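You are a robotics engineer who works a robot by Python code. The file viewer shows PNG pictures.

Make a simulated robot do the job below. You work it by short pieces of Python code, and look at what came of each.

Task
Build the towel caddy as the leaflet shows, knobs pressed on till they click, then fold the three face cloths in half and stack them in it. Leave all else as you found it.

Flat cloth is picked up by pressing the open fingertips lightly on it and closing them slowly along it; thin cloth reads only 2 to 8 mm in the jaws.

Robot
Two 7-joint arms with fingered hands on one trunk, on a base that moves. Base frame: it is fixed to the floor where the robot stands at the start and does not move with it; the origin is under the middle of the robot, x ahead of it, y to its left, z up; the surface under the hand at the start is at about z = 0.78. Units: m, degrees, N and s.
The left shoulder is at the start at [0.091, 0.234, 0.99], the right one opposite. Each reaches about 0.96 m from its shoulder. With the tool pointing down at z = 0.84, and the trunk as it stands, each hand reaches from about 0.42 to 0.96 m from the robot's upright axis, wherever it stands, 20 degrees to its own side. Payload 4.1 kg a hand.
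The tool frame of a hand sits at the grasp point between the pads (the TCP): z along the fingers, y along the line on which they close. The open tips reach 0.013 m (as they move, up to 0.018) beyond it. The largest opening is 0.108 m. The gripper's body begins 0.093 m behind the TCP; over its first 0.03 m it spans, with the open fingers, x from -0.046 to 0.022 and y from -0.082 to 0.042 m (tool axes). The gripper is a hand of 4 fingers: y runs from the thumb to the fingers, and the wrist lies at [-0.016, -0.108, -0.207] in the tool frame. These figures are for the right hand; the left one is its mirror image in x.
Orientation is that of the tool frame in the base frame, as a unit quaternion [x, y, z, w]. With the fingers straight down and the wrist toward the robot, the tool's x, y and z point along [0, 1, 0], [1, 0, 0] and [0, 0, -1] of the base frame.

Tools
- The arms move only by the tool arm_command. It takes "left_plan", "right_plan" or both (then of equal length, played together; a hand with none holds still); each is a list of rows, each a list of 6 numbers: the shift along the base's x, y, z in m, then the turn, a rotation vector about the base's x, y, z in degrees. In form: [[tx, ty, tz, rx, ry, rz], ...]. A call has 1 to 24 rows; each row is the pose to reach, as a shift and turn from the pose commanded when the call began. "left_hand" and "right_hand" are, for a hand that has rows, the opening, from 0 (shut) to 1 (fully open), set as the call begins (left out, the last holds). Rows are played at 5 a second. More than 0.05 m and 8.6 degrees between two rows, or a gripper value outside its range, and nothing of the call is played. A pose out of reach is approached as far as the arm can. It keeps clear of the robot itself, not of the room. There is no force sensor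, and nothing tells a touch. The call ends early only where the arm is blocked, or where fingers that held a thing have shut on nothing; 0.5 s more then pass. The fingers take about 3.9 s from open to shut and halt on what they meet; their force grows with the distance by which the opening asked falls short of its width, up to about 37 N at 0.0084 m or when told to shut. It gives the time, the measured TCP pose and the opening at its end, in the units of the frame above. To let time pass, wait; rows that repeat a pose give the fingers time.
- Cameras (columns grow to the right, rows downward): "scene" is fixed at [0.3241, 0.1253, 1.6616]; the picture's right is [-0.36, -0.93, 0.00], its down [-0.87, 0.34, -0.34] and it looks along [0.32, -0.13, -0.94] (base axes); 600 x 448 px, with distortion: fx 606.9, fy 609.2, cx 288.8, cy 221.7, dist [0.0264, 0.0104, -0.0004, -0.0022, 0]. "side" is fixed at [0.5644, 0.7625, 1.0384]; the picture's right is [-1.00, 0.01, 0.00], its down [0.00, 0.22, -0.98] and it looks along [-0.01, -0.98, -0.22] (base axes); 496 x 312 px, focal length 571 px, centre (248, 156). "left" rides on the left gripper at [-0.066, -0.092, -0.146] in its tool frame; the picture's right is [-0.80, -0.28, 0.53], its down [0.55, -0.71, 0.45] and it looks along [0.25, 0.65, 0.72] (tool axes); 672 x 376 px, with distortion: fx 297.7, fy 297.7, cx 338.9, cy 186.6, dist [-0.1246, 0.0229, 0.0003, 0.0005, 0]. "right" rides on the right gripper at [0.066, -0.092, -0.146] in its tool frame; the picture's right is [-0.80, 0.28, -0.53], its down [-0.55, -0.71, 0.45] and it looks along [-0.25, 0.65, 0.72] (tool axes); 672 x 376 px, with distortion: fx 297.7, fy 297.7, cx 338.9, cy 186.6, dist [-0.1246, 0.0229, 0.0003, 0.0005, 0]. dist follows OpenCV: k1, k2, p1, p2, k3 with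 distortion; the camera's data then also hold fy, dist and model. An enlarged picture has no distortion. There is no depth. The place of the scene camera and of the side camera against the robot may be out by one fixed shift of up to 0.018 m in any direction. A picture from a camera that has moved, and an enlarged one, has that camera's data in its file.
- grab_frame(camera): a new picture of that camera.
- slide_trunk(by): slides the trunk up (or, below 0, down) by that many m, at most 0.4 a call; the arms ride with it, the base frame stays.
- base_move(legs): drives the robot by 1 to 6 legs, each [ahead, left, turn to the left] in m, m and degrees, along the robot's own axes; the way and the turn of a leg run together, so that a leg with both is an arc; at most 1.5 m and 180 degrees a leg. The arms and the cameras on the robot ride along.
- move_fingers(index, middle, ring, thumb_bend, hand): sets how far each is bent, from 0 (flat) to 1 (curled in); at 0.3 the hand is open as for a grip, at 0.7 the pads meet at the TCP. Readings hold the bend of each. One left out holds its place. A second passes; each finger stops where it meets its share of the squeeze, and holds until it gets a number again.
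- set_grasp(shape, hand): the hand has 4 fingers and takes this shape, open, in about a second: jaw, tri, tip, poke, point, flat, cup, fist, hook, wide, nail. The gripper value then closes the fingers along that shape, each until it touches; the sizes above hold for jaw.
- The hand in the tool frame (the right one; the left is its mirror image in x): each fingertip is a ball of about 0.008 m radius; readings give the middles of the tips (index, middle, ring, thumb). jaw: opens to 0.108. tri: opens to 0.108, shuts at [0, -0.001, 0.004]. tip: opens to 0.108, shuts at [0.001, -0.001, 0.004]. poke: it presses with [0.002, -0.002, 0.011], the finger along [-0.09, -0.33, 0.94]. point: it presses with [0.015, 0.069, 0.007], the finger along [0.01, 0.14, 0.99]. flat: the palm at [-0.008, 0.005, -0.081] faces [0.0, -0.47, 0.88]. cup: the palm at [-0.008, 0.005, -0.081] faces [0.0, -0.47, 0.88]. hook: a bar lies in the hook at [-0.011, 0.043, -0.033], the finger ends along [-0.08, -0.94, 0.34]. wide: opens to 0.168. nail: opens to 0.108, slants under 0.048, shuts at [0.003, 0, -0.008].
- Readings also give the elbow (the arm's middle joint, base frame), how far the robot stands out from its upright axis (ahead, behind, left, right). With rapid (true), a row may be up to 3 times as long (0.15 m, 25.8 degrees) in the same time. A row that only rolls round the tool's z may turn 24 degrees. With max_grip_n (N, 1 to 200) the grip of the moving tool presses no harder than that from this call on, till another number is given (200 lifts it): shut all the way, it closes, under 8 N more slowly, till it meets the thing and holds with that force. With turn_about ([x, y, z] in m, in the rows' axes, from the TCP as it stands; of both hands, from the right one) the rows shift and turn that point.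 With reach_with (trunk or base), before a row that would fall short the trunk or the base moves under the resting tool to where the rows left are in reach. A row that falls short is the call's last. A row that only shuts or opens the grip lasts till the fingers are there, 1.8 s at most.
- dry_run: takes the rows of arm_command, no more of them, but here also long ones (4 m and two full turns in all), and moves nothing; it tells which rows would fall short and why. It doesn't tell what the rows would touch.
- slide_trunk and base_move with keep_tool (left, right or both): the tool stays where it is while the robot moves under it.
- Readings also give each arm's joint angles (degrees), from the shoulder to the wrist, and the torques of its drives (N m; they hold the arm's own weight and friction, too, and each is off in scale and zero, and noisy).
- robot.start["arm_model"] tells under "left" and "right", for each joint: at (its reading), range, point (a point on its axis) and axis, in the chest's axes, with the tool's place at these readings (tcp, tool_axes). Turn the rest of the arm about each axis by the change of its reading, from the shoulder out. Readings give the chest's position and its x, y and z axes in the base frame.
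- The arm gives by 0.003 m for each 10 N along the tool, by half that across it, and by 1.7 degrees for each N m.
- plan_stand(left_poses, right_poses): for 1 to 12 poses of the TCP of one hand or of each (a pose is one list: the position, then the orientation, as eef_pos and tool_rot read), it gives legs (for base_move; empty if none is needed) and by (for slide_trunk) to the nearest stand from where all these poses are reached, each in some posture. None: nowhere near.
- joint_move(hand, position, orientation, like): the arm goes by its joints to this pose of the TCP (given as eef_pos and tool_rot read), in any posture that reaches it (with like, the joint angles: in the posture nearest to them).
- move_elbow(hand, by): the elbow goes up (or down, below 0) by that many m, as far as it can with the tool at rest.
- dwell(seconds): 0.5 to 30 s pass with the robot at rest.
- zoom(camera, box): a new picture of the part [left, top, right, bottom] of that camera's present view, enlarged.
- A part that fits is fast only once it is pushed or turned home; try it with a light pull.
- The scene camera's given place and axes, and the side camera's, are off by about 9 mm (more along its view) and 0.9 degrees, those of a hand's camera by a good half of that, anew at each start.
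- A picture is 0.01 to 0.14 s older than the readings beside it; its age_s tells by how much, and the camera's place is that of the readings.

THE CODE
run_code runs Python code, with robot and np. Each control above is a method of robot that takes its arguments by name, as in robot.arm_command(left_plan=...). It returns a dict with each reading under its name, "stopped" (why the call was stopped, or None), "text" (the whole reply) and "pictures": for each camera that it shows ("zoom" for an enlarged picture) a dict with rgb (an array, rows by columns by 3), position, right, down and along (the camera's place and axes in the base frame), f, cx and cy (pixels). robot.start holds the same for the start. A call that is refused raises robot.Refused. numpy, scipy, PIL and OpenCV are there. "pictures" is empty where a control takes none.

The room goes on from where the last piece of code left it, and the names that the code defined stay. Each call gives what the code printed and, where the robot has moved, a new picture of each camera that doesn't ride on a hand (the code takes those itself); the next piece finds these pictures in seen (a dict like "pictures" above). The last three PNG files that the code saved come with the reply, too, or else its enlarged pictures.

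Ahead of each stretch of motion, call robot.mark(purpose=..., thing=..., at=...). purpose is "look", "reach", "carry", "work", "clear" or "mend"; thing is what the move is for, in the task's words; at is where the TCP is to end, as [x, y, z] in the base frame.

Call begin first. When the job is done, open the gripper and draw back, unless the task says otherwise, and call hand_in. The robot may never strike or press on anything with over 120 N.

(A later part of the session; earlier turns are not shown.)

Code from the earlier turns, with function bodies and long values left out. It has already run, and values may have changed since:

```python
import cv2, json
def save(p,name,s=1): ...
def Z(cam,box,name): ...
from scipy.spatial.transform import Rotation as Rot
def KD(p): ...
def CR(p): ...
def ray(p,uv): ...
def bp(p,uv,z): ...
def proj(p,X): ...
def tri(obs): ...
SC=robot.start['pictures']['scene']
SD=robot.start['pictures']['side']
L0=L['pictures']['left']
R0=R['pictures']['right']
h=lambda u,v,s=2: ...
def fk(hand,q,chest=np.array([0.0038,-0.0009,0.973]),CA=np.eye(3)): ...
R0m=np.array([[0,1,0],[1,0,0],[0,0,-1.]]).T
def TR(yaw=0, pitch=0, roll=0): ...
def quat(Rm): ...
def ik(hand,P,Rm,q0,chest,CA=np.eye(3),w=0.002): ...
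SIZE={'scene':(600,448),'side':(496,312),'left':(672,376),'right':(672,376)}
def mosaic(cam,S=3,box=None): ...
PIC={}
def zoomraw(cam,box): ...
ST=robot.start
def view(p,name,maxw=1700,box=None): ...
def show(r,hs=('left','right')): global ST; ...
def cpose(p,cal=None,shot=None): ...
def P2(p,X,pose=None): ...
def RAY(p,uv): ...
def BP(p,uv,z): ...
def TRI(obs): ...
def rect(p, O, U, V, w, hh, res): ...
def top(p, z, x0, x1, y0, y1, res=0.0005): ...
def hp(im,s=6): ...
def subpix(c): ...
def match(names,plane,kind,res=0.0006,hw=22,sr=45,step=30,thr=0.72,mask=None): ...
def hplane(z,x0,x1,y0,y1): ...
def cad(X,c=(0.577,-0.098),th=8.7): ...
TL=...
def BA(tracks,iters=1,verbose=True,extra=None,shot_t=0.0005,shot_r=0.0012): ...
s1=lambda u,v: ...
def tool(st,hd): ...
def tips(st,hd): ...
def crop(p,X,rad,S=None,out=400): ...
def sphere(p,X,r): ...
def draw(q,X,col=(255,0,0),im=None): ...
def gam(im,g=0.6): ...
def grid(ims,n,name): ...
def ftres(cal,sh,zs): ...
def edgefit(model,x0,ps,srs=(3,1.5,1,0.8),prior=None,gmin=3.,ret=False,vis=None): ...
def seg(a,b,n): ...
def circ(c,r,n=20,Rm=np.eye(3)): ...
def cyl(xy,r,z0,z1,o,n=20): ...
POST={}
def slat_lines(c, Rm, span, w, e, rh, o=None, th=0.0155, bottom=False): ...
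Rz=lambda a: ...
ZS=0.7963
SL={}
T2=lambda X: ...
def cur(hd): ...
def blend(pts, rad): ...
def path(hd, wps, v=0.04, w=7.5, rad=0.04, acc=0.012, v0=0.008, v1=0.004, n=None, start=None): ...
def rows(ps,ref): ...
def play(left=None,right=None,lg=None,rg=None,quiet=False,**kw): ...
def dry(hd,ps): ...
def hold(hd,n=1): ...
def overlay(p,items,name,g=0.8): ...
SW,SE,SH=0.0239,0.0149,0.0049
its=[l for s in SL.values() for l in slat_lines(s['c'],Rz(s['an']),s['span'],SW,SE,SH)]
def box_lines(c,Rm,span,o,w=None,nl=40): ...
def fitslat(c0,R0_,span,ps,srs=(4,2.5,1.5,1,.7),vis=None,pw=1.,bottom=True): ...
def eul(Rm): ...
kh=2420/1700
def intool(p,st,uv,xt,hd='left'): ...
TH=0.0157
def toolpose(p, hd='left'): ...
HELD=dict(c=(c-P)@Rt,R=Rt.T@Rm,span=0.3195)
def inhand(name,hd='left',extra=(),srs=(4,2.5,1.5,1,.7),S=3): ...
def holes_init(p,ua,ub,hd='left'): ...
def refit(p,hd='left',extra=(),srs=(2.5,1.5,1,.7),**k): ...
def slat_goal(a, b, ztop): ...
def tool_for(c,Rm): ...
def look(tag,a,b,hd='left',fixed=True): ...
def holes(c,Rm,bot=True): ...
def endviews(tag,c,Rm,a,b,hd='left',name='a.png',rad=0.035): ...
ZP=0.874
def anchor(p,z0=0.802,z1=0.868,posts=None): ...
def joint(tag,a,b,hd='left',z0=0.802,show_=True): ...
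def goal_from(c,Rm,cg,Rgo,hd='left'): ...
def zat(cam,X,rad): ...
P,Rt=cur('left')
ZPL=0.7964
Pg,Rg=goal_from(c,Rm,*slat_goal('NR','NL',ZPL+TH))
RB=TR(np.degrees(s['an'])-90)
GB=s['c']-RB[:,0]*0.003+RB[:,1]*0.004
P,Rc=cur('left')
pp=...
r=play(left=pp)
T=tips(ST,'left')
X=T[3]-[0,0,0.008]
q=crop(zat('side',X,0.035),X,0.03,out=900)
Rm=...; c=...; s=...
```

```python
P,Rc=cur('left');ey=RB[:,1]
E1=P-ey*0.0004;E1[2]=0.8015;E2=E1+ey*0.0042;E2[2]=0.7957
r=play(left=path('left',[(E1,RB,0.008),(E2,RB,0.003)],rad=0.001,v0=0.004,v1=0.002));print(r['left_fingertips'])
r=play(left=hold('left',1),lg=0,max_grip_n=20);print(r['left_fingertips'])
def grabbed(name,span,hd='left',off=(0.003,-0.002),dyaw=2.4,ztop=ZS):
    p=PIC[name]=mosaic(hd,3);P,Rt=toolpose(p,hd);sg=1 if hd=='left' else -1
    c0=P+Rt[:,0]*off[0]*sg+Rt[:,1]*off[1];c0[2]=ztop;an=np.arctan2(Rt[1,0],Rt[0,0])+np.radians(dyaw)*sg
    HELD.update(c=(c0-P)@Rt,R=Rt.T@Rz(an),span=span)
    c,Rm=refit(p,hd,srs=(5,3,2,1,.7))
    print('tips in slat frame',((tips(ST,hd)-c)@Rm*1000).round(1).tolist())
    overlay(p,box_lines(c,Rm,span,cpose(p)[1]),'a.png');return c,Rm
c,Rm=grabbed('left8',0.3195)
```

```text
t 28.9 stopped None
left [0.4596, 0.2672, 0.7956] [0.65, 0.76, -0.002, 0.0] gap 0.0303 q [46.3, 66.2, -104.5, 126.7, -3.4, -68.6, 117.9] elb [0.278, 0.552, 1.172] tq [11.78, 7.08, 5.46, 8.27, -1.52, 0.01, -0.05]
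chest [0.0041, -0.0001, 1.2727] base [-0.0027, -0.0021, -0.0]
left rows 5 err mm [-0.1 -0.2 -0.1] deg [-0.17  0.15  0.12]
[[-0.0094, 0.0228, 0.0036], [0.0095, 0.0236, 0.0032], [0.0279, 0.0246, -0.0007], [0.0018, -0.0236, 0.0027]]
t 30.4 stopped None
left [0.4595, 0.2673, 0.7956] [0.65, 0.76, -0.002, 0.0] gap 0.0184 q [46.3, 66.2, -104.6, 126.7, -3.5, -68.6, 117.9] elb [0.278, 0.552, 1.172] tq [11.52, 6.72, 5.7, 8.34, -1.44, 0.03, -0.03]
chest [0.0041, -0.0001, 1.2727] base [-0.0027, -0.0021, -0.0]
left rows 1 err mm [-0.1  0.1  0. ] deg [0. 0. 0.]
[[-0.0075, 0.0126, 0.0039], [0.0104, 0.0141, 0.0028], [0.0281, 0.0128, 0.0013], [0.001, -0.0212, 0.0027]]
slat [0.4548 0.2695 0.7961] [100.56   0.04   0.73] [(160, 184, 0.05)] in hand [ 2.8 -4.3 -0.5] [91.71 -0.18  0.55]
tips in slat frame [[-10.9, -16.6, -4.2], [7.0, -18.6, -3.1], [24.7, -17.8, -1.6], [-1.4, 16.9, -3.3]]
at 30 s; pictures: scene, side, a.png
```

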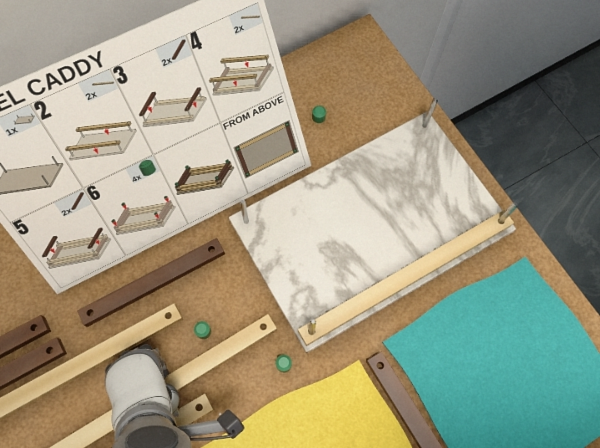

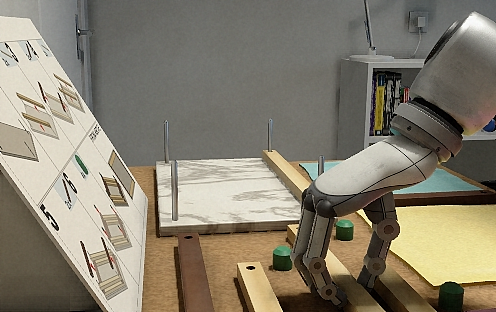

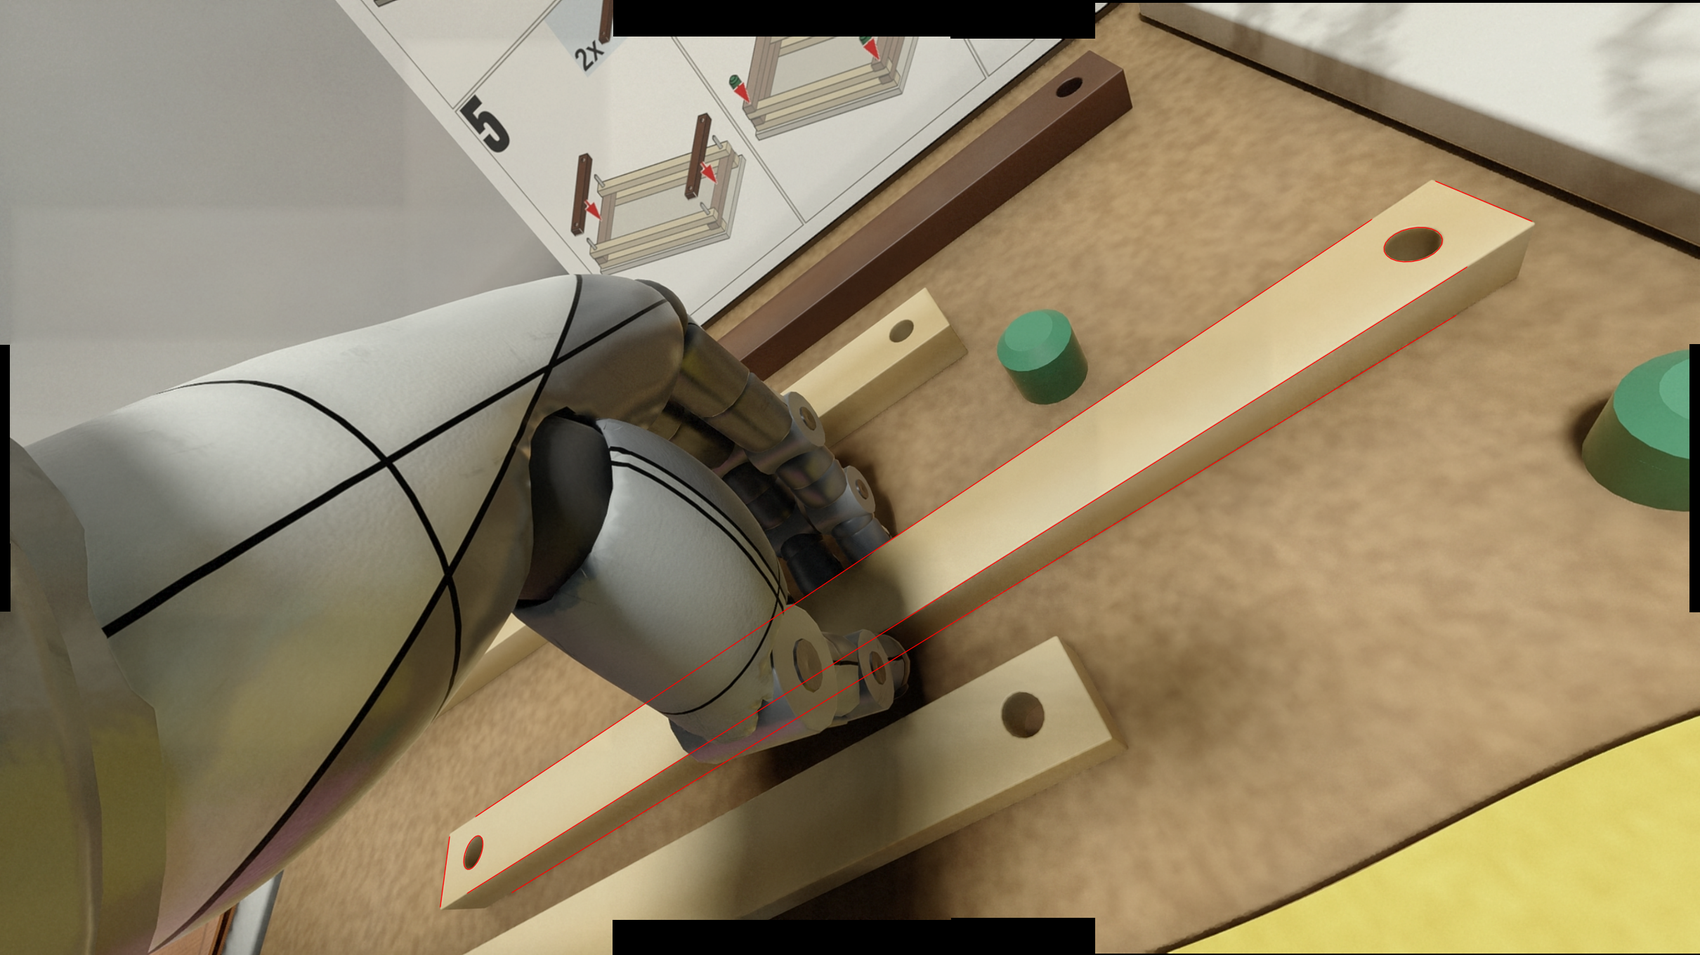

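```python
XL=np.array([t['X'] for t in TL]);m=np.median(XL,0)
for _ in range(4):
    nL=np.linalg.svd(XL-XL.mean(0))[2][2];d=(XL-XL.mean(0))@nL;XL=XL[abs(d)<max(0.0005,2*np.median(abs(d)))]
nL*=np.sign(nL[2]);mL=XL.mean(0);print('leaflet',nL,mL,len(XL))
ES=np.array([np.cos(np.radians(8.79)),np.sin(np.radians(8.79)),0]);ET=np.array([-ES[1],ES[0],0])
def carry(a,b,hd='left',zc=0.93,gap=0.008,via=None,**k):
    Pg,Rg=tool_for(*slat_goal(a,b,ZP+TH+gap));P,Rc=cur(hd)
    d=Pg-P;d[2]=0;d/=np.linalg.norm(d)
    wp=[((P[0],P[1],zc+0.005),None)]+(via or [])+[((Pg[0],Pg[1],zc),Rg),(Pg,Rg,0.015)]
    return path(hd,wp,rad=0.035,acc=0.009,v0=0.004,v1=0.002,**k),Pg,Rg
pp,Pg,Rg=carry('FR','FL');print(len(pp))
for X in([0.028,0.034,-0.007],[0.028,0.046,-0.03],[0.01,0.05,-0.03]): print('leaflet distance at the bottom',((Pg-[0,0,0.0858]+Rg@X-mL)@nL).round(4))
robot.mark(purpose='carry',thing='second long slat',at=(Pg-[0,0,0.0858]).tolist())
r=play(left=pp)
c,Rm=look('9','FR','FL');c,Rm=joint('9','FR','FL')
```

```text
leaflet [-0.8595 -0.1181  0.4974] [0.738  0.1586 0.9089] 285
19
leaflet distance at the bottom 0.0123
leaflet distance at the bottom 0.0136
leaflet distance at the bottom 0.0104
t 35.4 stopped None
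left [0.6693, -0.0779, 0.8967] [0.662, 0.75, 0.005, 0.005] gap 0.0167 q [75.7, 19.1, -93.1, 89.6, 37.1, -76.9, 107.5] elb [0.462, 0.245, 1.191] tq [20.86, 2.56, 8.33, 2.52, -1.7, 0.21, -0.07]
chest [0.0055, -0.0021, 1.2723] base [-0.0027, -0.0021, -0.0]
left rows 19 err mm [-0.1  0.  -0.6] deg [ 0.14 -0.23  0.04]
slat [ 0.6649 -0.0763  0.8967] [99.11 -1.   -0.65] [(153, 184, 0.06)] in hand [ 1.9 -4.  -0. ] [92.05 -1.17  0.1 ]
anchor [-0.34 -0.59 -0.  ] [(82, 200, 0.07)]
[ 0.6651 -0.0754  0.8968] [99.06 -0.88 -0.68] [(155, 184, 0.08), (135, 184, 0.11), (118, 144, 0.16)]
FR hole-post mm [1.1 0.8 4.7]
FL hole-post mm [-0.2  0.4  9.6]
at 35 s; pictures: scene, side, a.png
```

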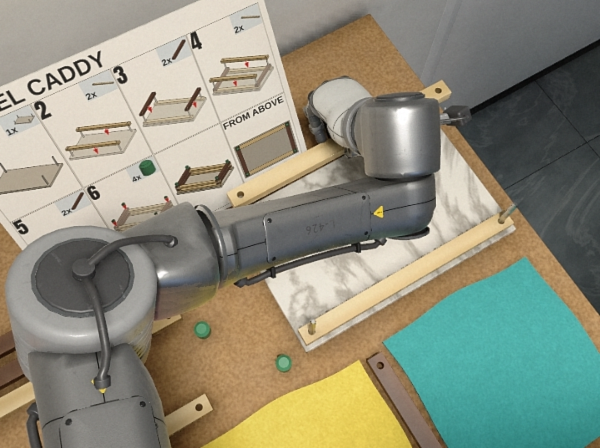

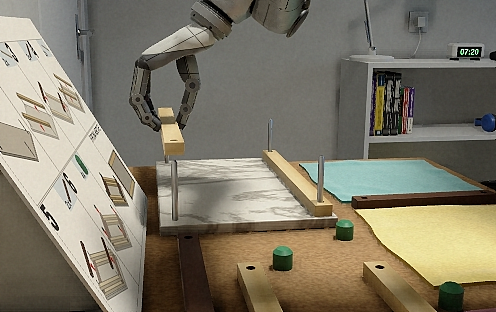

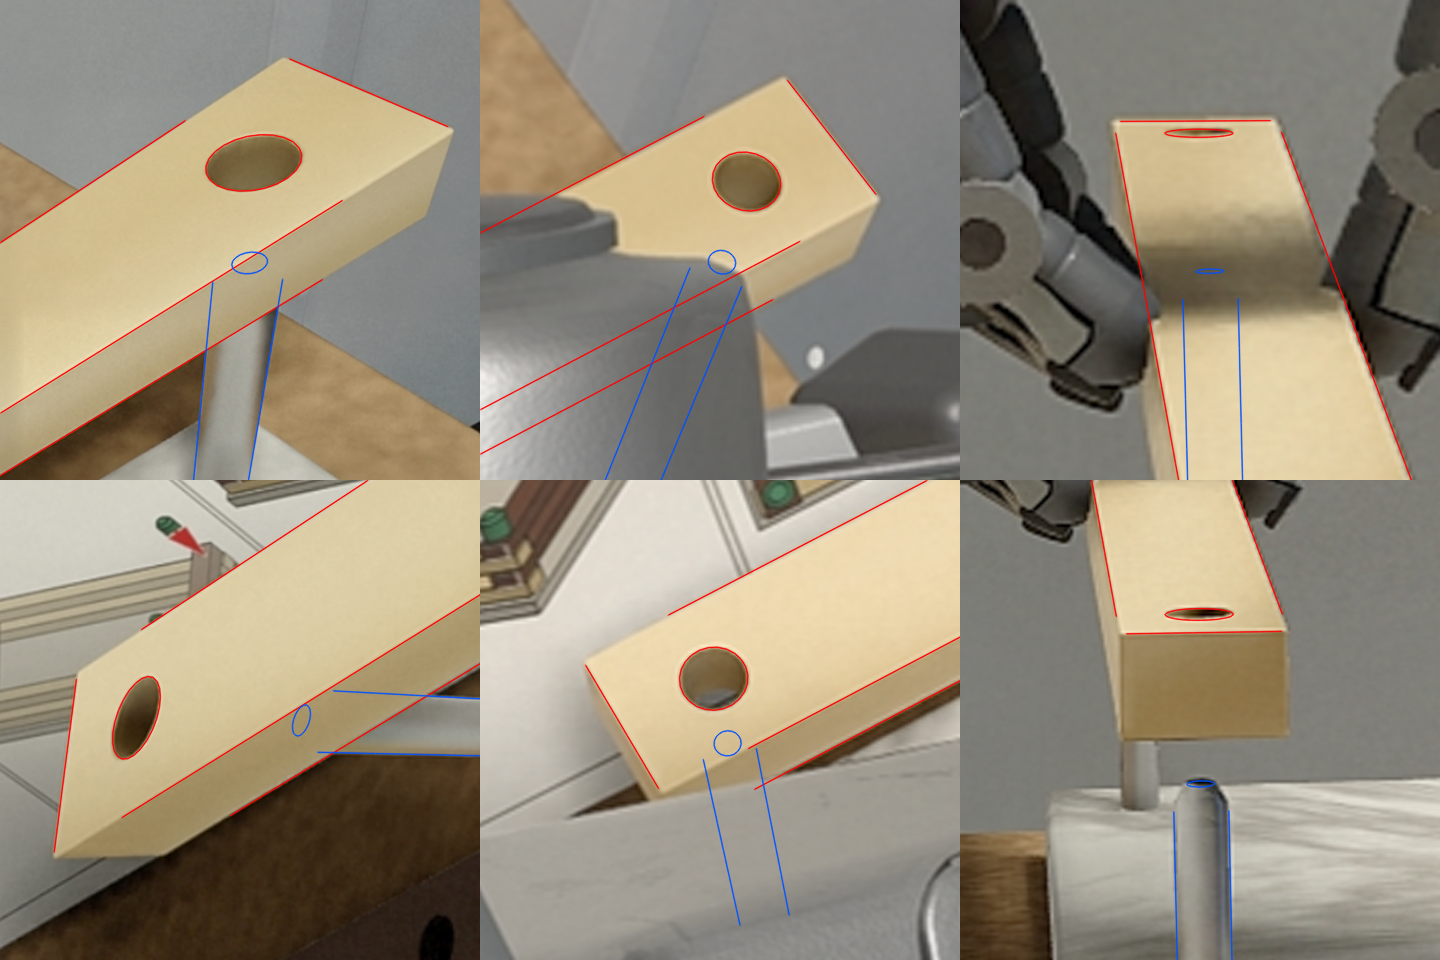

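```python
def lower(c,Rm,a,b,layer,hd='left'):
    Pg,Rg=goal_from(c,Rm,*slat_goal(a,b,ZP+TH+0.004),hd);zf=ZPL+TH*layer;dz=ZP+TH+0.004-zf
    pp=path(hd,[(Pg,Rg,0.004),(Pg-[0,0,0.014],Rg,0.005),(Pg-[0,0,dz],Rg,0.014)],rad=0.002,v0=0.003,v1=0.002,acc=0.005)
    r=play(**{hd:pp});print(r[hd+'_fingertips']);return r
r=lower(c,Rm,'FR','FL',1)
c,Rm=look('10','FR','FL');endviews('10',c,Rm,'FR','FL')
```

```text
t 38.1 stopped None
left [0.6696, -0.0775, 0.8123] [0.664, 0.748, -0.005, 0.007] gap 0.0027 q [69.1, 14.8, -97.0, 79.5, 31.5, -69.0, 108.4] elb [0.445, 0.231, 1.14] tq [20.47, 1.05, 7.7, 3.31, -1.7, 0.24, -0.02]
chest [0.0053, -0.0021, 1.2735] base [-0.0027, -0.0021, -0.0]
left rows 11 err mm [0.6 0.7 0.3] deg [-0.03  0.05 -0.08]
[[-0.0103, 0.0031, 0.0033], [0.0098, 0.002, 0.0023], [0.0267, 0.0097, -0.0008], [-0.0018, -0.0043, 0.0008]]
slat [ 0.6676 -0.0831  0.8105] [100.22  -3.63  -8.72] [(36, 184, 0.26)] in hand [-5.5 -2.7  1.9] [93.42 -4.61 -8.72]
FR hole-post mm [  8.8  -4.9 -89.1]
FL hole-post mm [  1.2  -7.1 -68.9]
at 38 s; pictures: scene, side, a.png
```

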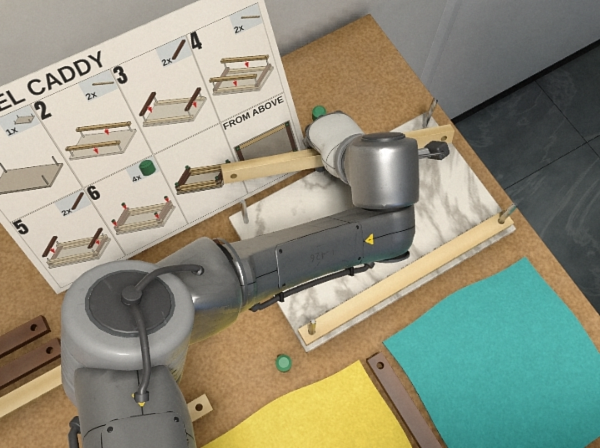

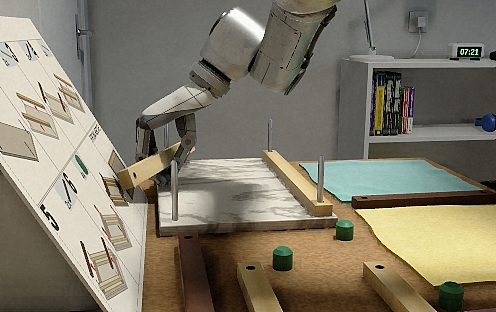

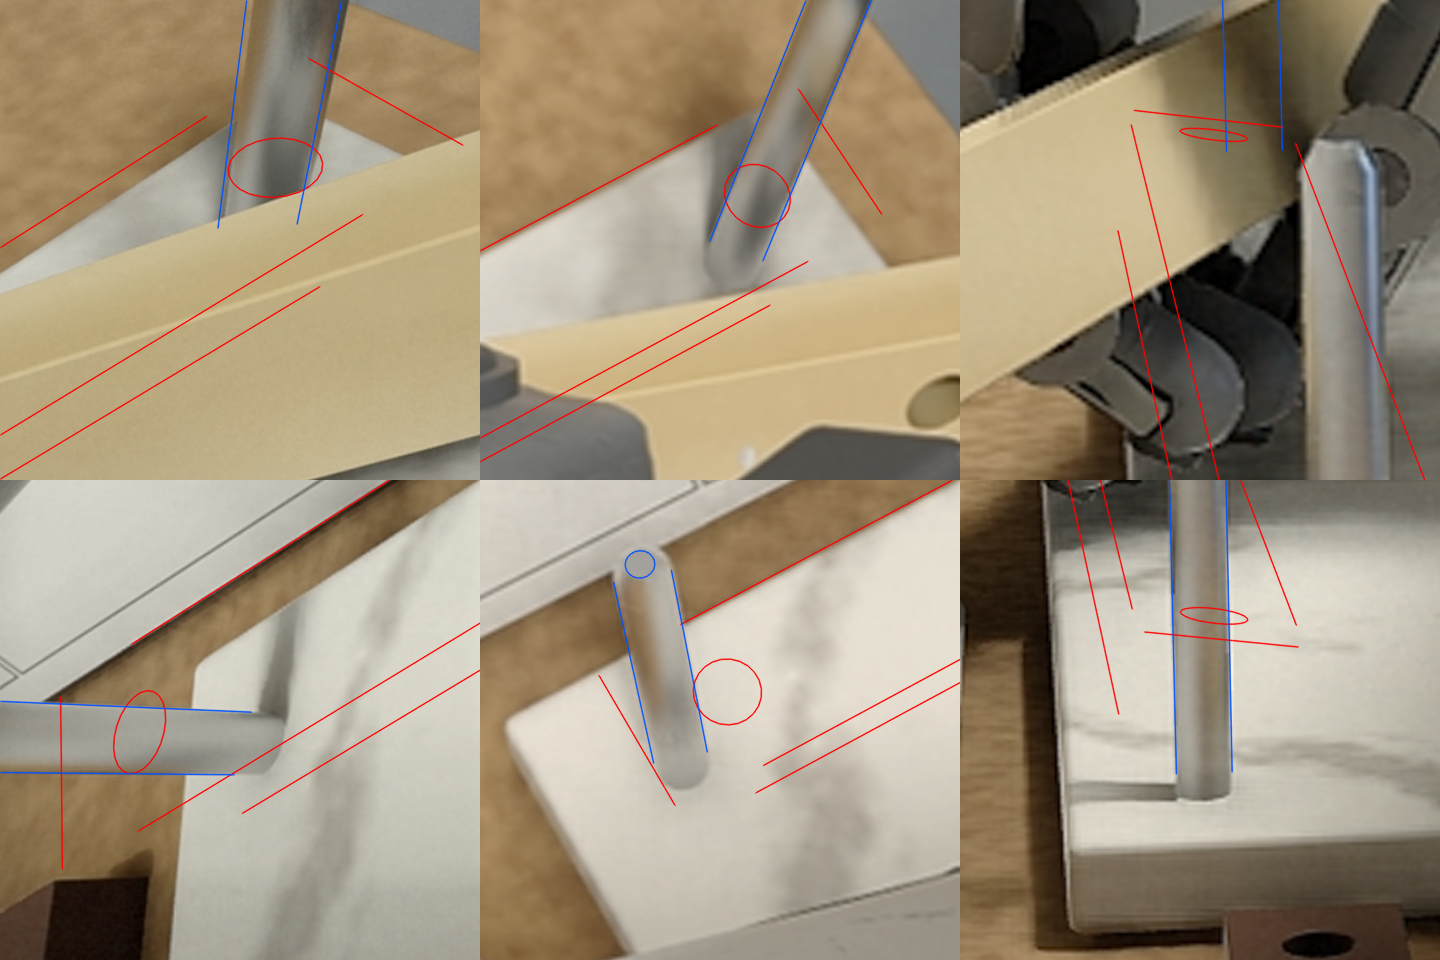

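```python
print(ST['text'])
view(PIC['left10'],'a.png');view(PIC['scene10'],'b.png')
q=mosaic('side',6,(80,90,280,240));q['rgb']=gam(q['rgb'],.75);view(q,'c.png')
```

```text
time_s: 38.1
left_eef_pos: [0.6696, -0.0775, 0.8123]
left_tool_rot: [0.664, 0.748, -0.005, 0.007]
left_finger_gap: 0.0027
left_shape: jaw
left_bend: [0.71, 0.72, 0.7, 0.68]
left_fingertips: [[-0.0103, 0.0031, 0.0033], [0.0098, 0.002, 0.0023], [0.0267, 0.0097, -0.0008], [-0.0018, -0.0043, 0.0008]]
left_joint angles: [69.1, 14.8, -97.0, 79.5, 31.5, -69.0, 108.4]
left_joint torques: [20.47, 1.05, 7.7, 3.31, -1.7, 0.24, -0.02]
left_elbow: [0.445, 0.231, 1.14]
right_eef_pos: [0.4986, -0.2599, 1.2918]
right_tool_rot: [0.706, 0.708, -0.001, -0.002]
right_finger_gap: 0.1079
right_shape: jaw
right_bend: [0.3, 0.3, 0.3, 0.3]
right_fingertips: [[0.0086, 0.0615, 0.004], [-0.0098, 0.0615, 0.0039], [-0.0283, 0.0624, -0.0005], [-0.0073, -0.0611, 0.0015]]
right_joint angles: [73.3, 78.2, -27.9, 118.2, -96.1, 100.6, -126.1]
right_joint torques: [15.35, 7.65, 7.61, -3.53, 0.15, -0.56, 0.09]
right_elbow: [0.289, -0.557, 1.357]
left joints allow a turn about the tool's z of: [110.0, -60.0]
trunk travel left (down, up): [-0.78, 0.16]
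robot x, y, heading: [-0.0027, -0.0021, -0.0]
stands out: [0.72, 0.29, 0.31, 0.64]
chest position: [0.0053, -0.0021, 1.2735]
chest axes: [[1.0, 0.0001, -0.0042], [-0.0001, 1.0, 0.0016], [0.0042, -0.0016, 1.0]]
at 38 s; pictures: a.png, b.png, c.png
```

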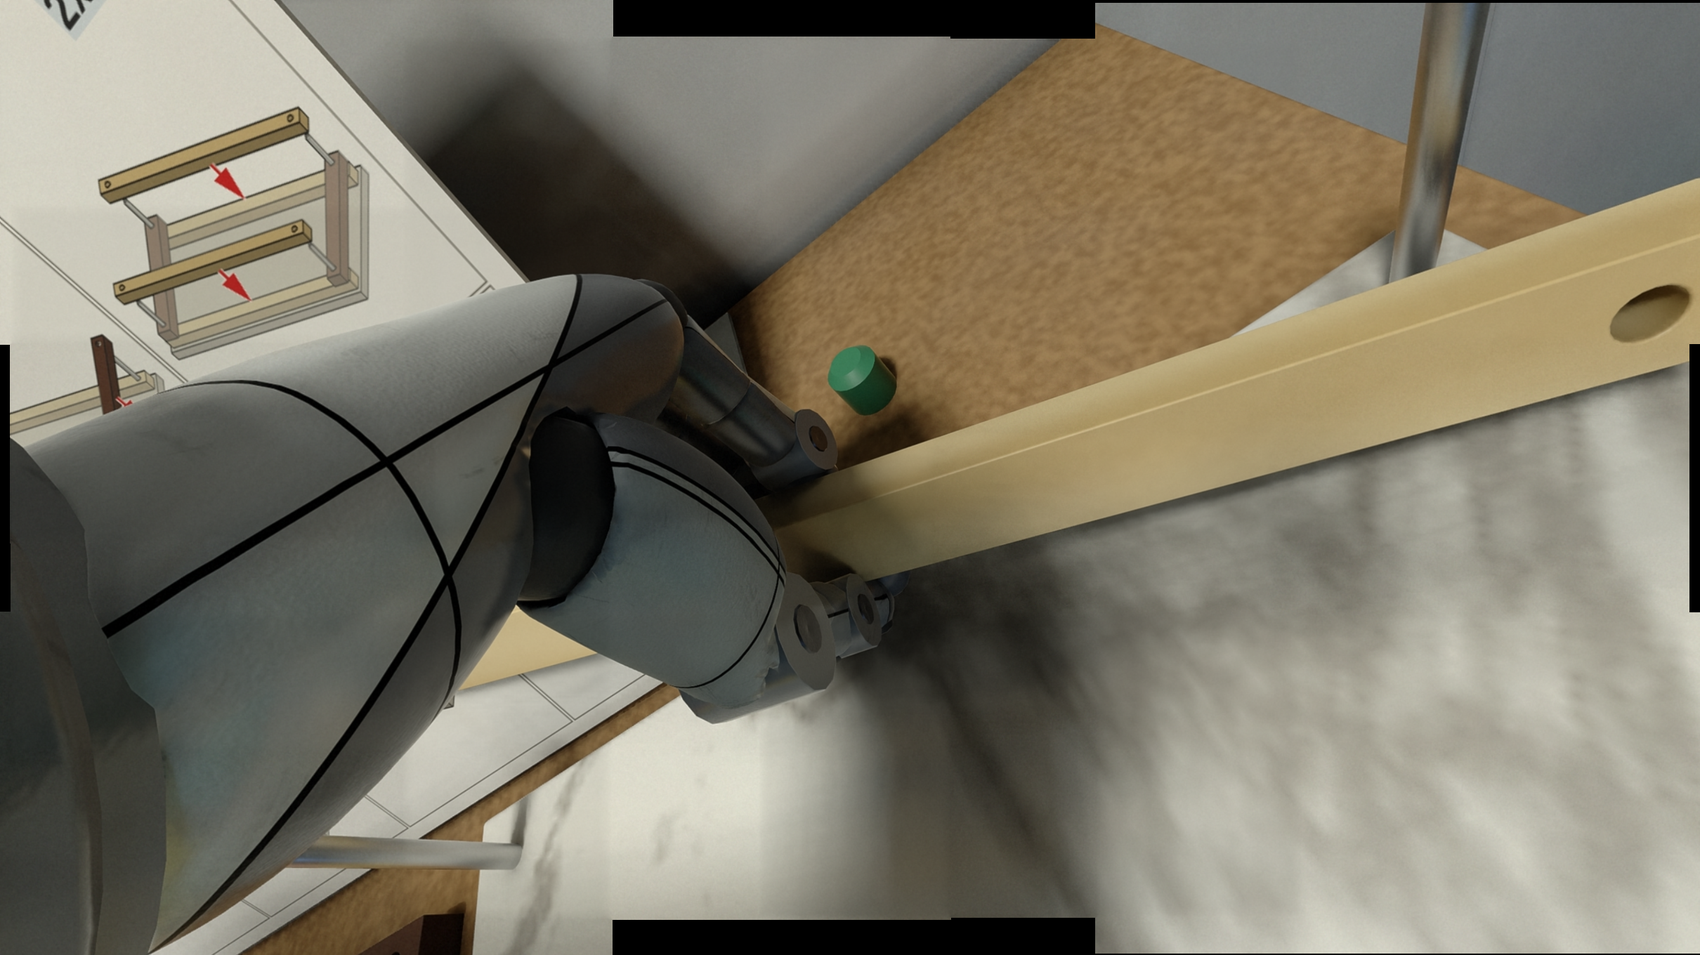

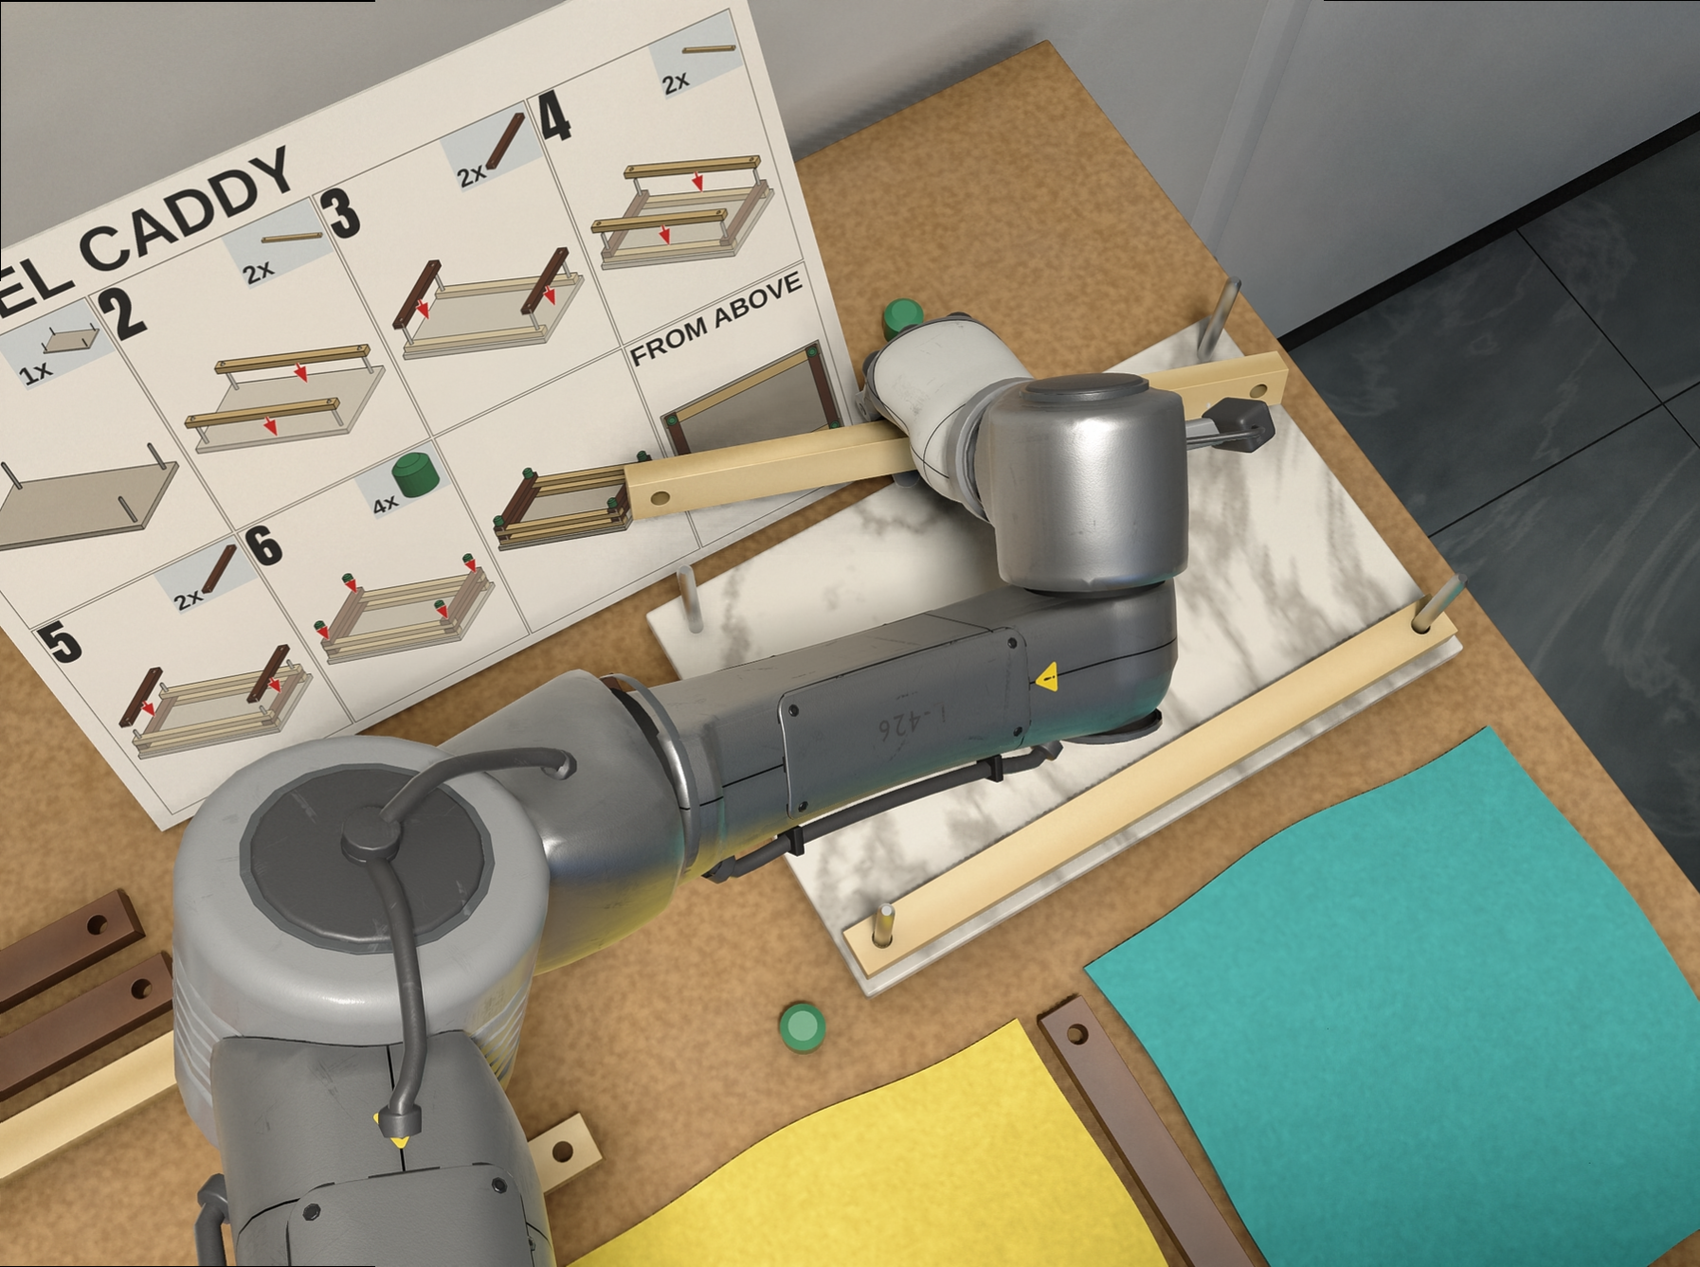

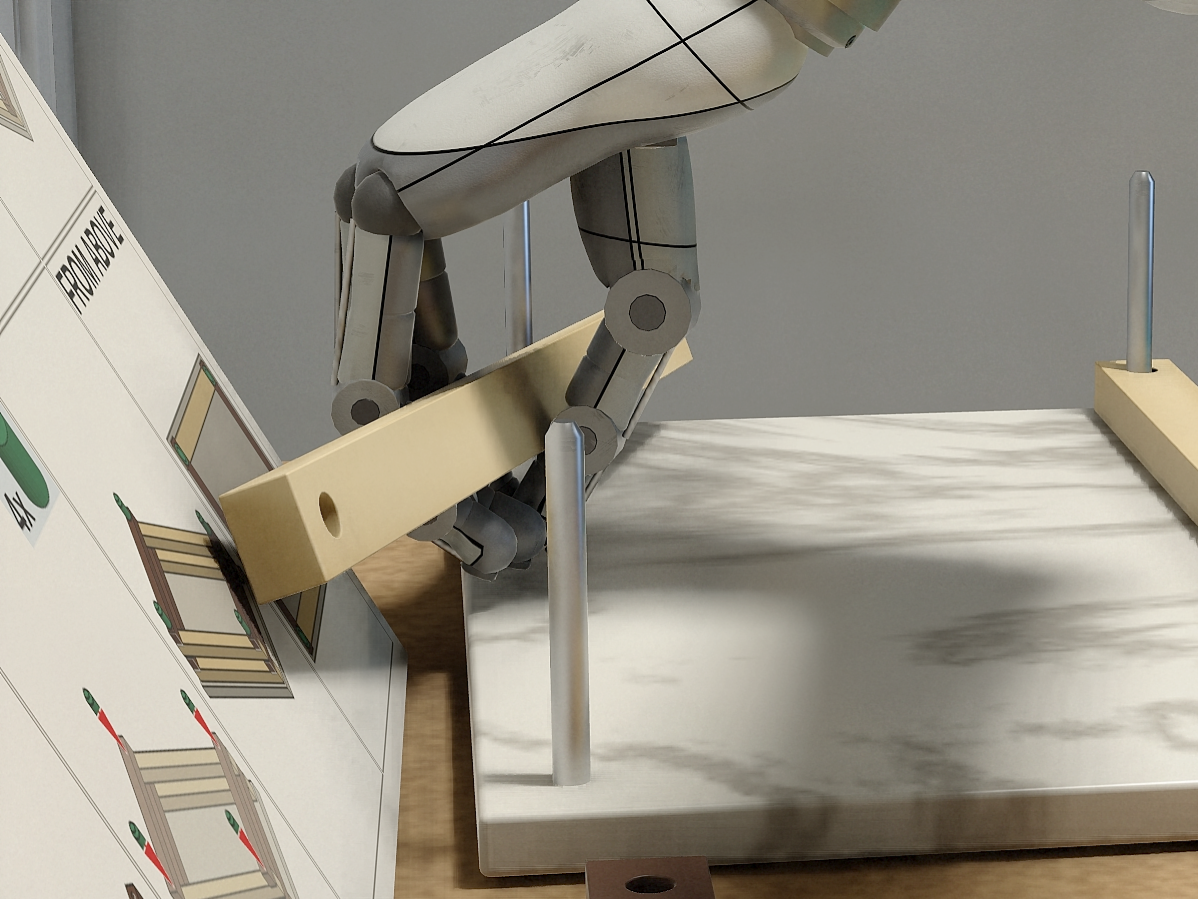

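```python
sdq=q
def box_vis(c,Rm,span,o,nl=40):
    hl=span/2+SE;c0=c-Rm[:,2]*TH/2;hs=np.array([hl,SW/2,TH/2]);ol=(o-c0)@Rm;Ls=[]
    vis=lambda k,s:s*ol[k]>hs[k]
    for k in range(3):
        i,j=[a for a in range(3) if a!=k]
        for si in(-1,1):
            for sj in(-1,1):
                if (i,si) in VF or (j,sj) in VF:
                    v=np.zeros(3);v[i]=si*hs[i];v[j]=sj*hs[j];e=np.zeros(3);e[k]=hs[k];Ls.append(seg(c0+Rm@(v-e),c0+Rm@(v+e),nl if k==0 else 8))
    for s in(-1,1):
        if (2,s) in VF: Ls+=[circ(c0+Rm[:,2]*s*TH/2+Rm[:,0]*a*span/2,SH,24,Rm) for a in(-1,1)]
    return Ls
def fitbox(c0,R0_,span,ps,srs=(4,2.5,1.5,1,.7)):
    vf={}
    for p in ps:
        o=cpose(p)[1];ol=(o-(c0-R0_[:,2]*TH/2))@R0_;hs=[span/2+SE,SW/2,TH/2];vf[tuple(o.round(4))]={(k,s) for k in range(3) for s in(-1,1) if s*ol[k]>hs[k]+0.003}
    def md(x,o):
        globals()['VF']=vf[tuple(o.round(4))];return box_vis(c0+x[:3],Rot.from_rotvec(x[3:]).as_matrix()@R0_,span,o)
    x,info=edgefit(md,np.zeros(6),ps,srs=srs,prior=lambda x:np.r_[x[:3]*50,x[3:]*3])
    return c0+x[:3],Rot.from_rotvec(x[3:]).as_matrix()@R0_,info,lambda p:md(x,cpose(p)[1])
HL=TRI([(PIC['scene10'],s1(660,498)),(sdq,(329,514))]);HR=TRI([(PIC['scene10'],s1(1258,390)),(PIC['left10'],np.array((1651,313))*kh)]);print(HL,HR,np.linalg.norm(HL[0]-HR[0]))
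ex=HL[0]-HR[0];ex/=np.linalg.norm(ex);ey=np.cross([0,0,1],ex);ey/=np.linalg.norm(ey);R_=np.c_[ex,ey,np.cross(ex,ey)]@Rot.from_euler('x',-70,degrees=True).as_matrix()
c,Rm,info,mdl=fitbox((HL[0]+HR[0])/2,R_,0.3195,[PIC['scene10'],sdq,PIC['left10']]);print(c,eul(Rm),info)
P,Rt=toolpose(PIC['left10']);cm=c-Rm[:,2]*TH/2;print('centre in tool',((cm-P)@Rt*1000).round(1),eul(R0m@Rt.T@Rm))
cs=np.array([cm+Rm@[a*.1747,b*.012,d*.008] for a in(-1,1) for b in(-1,1) for d in(-1,1)]);print('leaflet dist',((cs-mL)@nL*1000).round(1));print(cs)
overlay(sdq,mdl(sdq)+[sphere(sdq,t,0.008) for t in tips(ST,'left')],'a.png')
HELD.update(c=(c-P)@Rt,R=Rt.T@Rm)
```

```text
(array([0.6899, 0.0789, 0.8534]), [0.1, 0.1]) (array([ 0.6443, -0.2362,  0.8307]), [0.5, 0.5]) 0.3192075003059949
[ 0.6671 -0.0786  0.8414] [ 81.81  -4.27 -70.18] [(130, 216, 0.2), (145, 216, 0.15), (88, 200, 0.2)]
centre in tool [ -3.2   4.5 -26.3] [ 74.99  -5.2  -69.86]
leaflet dist [77.9 93.2 73.1 88.4  7.4 22.8  2.6 17.9]
[[ 0.661  -0.2542  0.8343]
 [ 0.646  -0.2524  0.8397]
 [ 0.6532 -0.2514  0.8118]
 [ 0.6382 -0.2496  0.8172]
 [ 0.7106  0.0907  0.8603]
 [ 0.6957  0.0924  0.8657]
 [ 0.7028  0.0935  0.8378]
 [ 0.6879  0.0952  0.8432]]
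at 38 s; pictures: a.png
```

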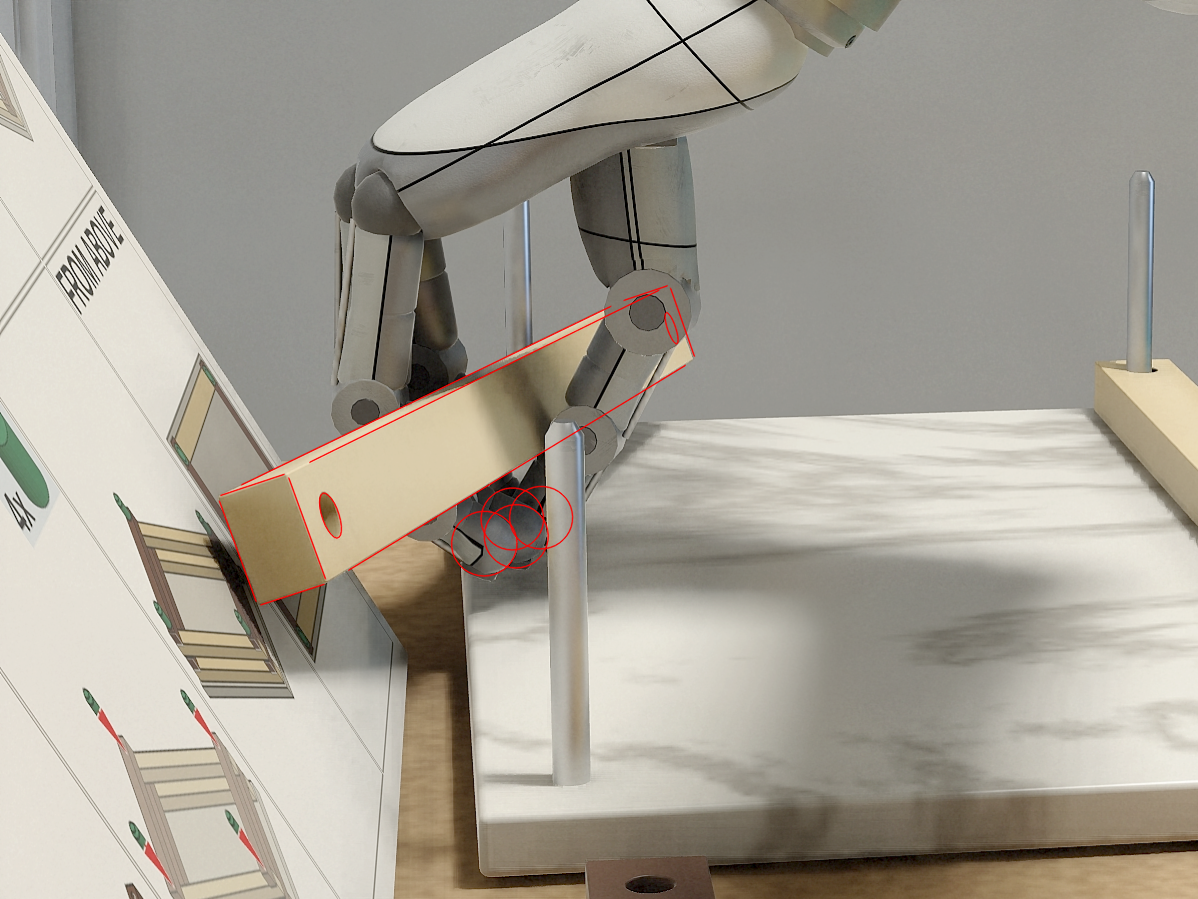

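```python
P,Rc=cur('left');CC=np.r_[np.mean(list(POST.values()),0),0];print(CC)
R1=TR(13,0);R2=TR(13,14);Pd=CC+[0,0,ZPL+0.0215]+ES*0.0
pp=path('left',[(P+[-0.006,0,0.075],None,0.015),((Pd[0],Pd[1],0.885),R1,0.02),(Pd,R2,0.015)],rad=0.025,acc=0.005,v0=0.003,v1=0.002,w=5);print(len(pp));dry('left',pp)
for p_,r_ in pp:
    c_=p_+r_@HELD['c'];Rm_=r_@HELD['R'];ax=seg(c_-Rm_[:,2]*TH/2-Rm_[:,0]*0.19,c_-Rm_[:,2]*TH/2+Rm_[:,0]*0.19,200)
    d=min(np.hypot(np.linalg.norm(ax[:,:2]-xy,axis=1),np.maximum(ax[:,2]-ZP,0)).min() for xy in POST.values())
    print(p_.round(3),round(d-0.0185,3),round(((ax-mL)@nL).min()-0.012,3),round(ax[:,2].min()-0.014,3))
```

```text
[ 0.5712 -0.0902  0.    ]
19
every row is in reach
left fingertips at the last pose, as now bent (base frame): [[0.575, -0.1, 0.814], [0.57, -0.081, 0.815], [0.573, -0.062, 0.817], [0.567, -0.093, 0.819]]
[ 0.669 -0.078  0.818] 0.019 0.004 0.817
[ 0.668 -0.078  0.828] 0.019 0.01 0.827
[ 0.667 -0.078  0.842] 0.021 0.018 0.841
[ 0.666 -0.078  0.857] 0.022 0.026 0.856
[ 0.664 -0.078  0.871] 0.026 0.035 0.871
[ 0.655 -0.079  0.883] 0.037 0.049 0.882
[ 0.638 -0.081  0.887] 0.038 0.07 0.885
[ 0.619 -0.084  0.886] 0.034 0.09 0.884
[ 0.599 -0.086  0.886] 0.04 0.111 0.883
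[ 0.582 -0.089  0.882] 0.05 0.128 0.879
[ 0.575 -0.09   0.876] 0.05 0.131 0.873
[ 0.572 -0.09   0.869] 0.046 0.128 0.868
[ 0.571 -0.09   0.861] 0.041 0.123 0.861
[ 0.571 -0.09   0.852] 0.037 0.116 0.853
[ 0.571 -0.09   0.843] 0.034 0.11 0.846
[ 0.571 -0.09   0.834] 0.033 0.104 0.838
[ 0.571 -0.09   0.826] 0.032 0.098 0.831
[ 0.571 -0.09   0.821] 0.031 0.094 0.826
[ 0.571 -0.09   0.818] 0.031 0.092 0.824
at 38 s; pictures: scene, side
```

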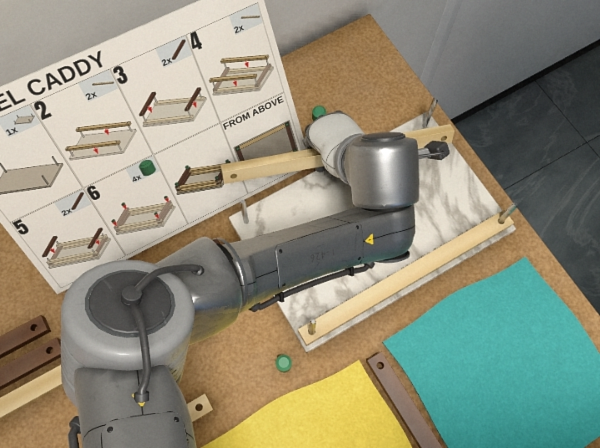

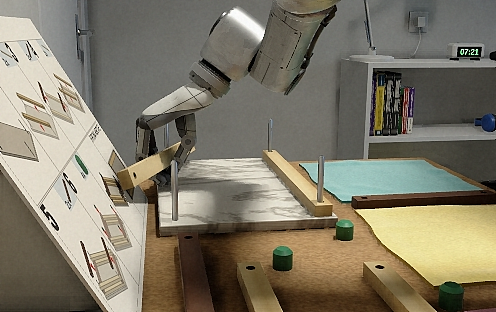

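```python
robot.mark(purpose='mend',thing='second long slat, slipped in the hand',at=Pd.tolist())
r=play(left=path('left',[(P+[-0.006,0,0.072],None,0.014)],acc=0.004,v0=0.003,v1=0.002));print(r['left_fingertips'])
sdq=mosaic('side',6,(80,60,280,210));view(sdq,'a.png')
P,Rt=cur('left');overlay(sdq,box_lines(P+Rt@HELD['c'],Rt@HELD['R'],0.3195,cpose(sdq)[1]),'a.png')
```

```text
t 40.2 stopped None
left [0.6633, -0.0778, 0.8848] [0.664, 0.748, -0.005, 0.007] gap 0.0 q [74.7, 19.2, -93.8, 89.9, 36.3, -75.5, 108.4] elb [0.46, 0.248, 1.184] tq [20.72, 2.42, 8.56, 2.66, -1.63, 0.26, -0.12]
chest [0.0055, -0.0021, 1.2731] base [-0.0027, -0.0021, -0.0]
left rows 8 err mm [-0.3 -0.3  0.5] deg [0. 0. 0.]
[[-0.0069, 0.003, 0.0043], [0.0108, -0.0002, 0.0026], [0.0269, 0.005, -0.0014], [-0.0018, -0.0042, 0.0012]]
at 40 s; pictures: scene, side, a.png
```

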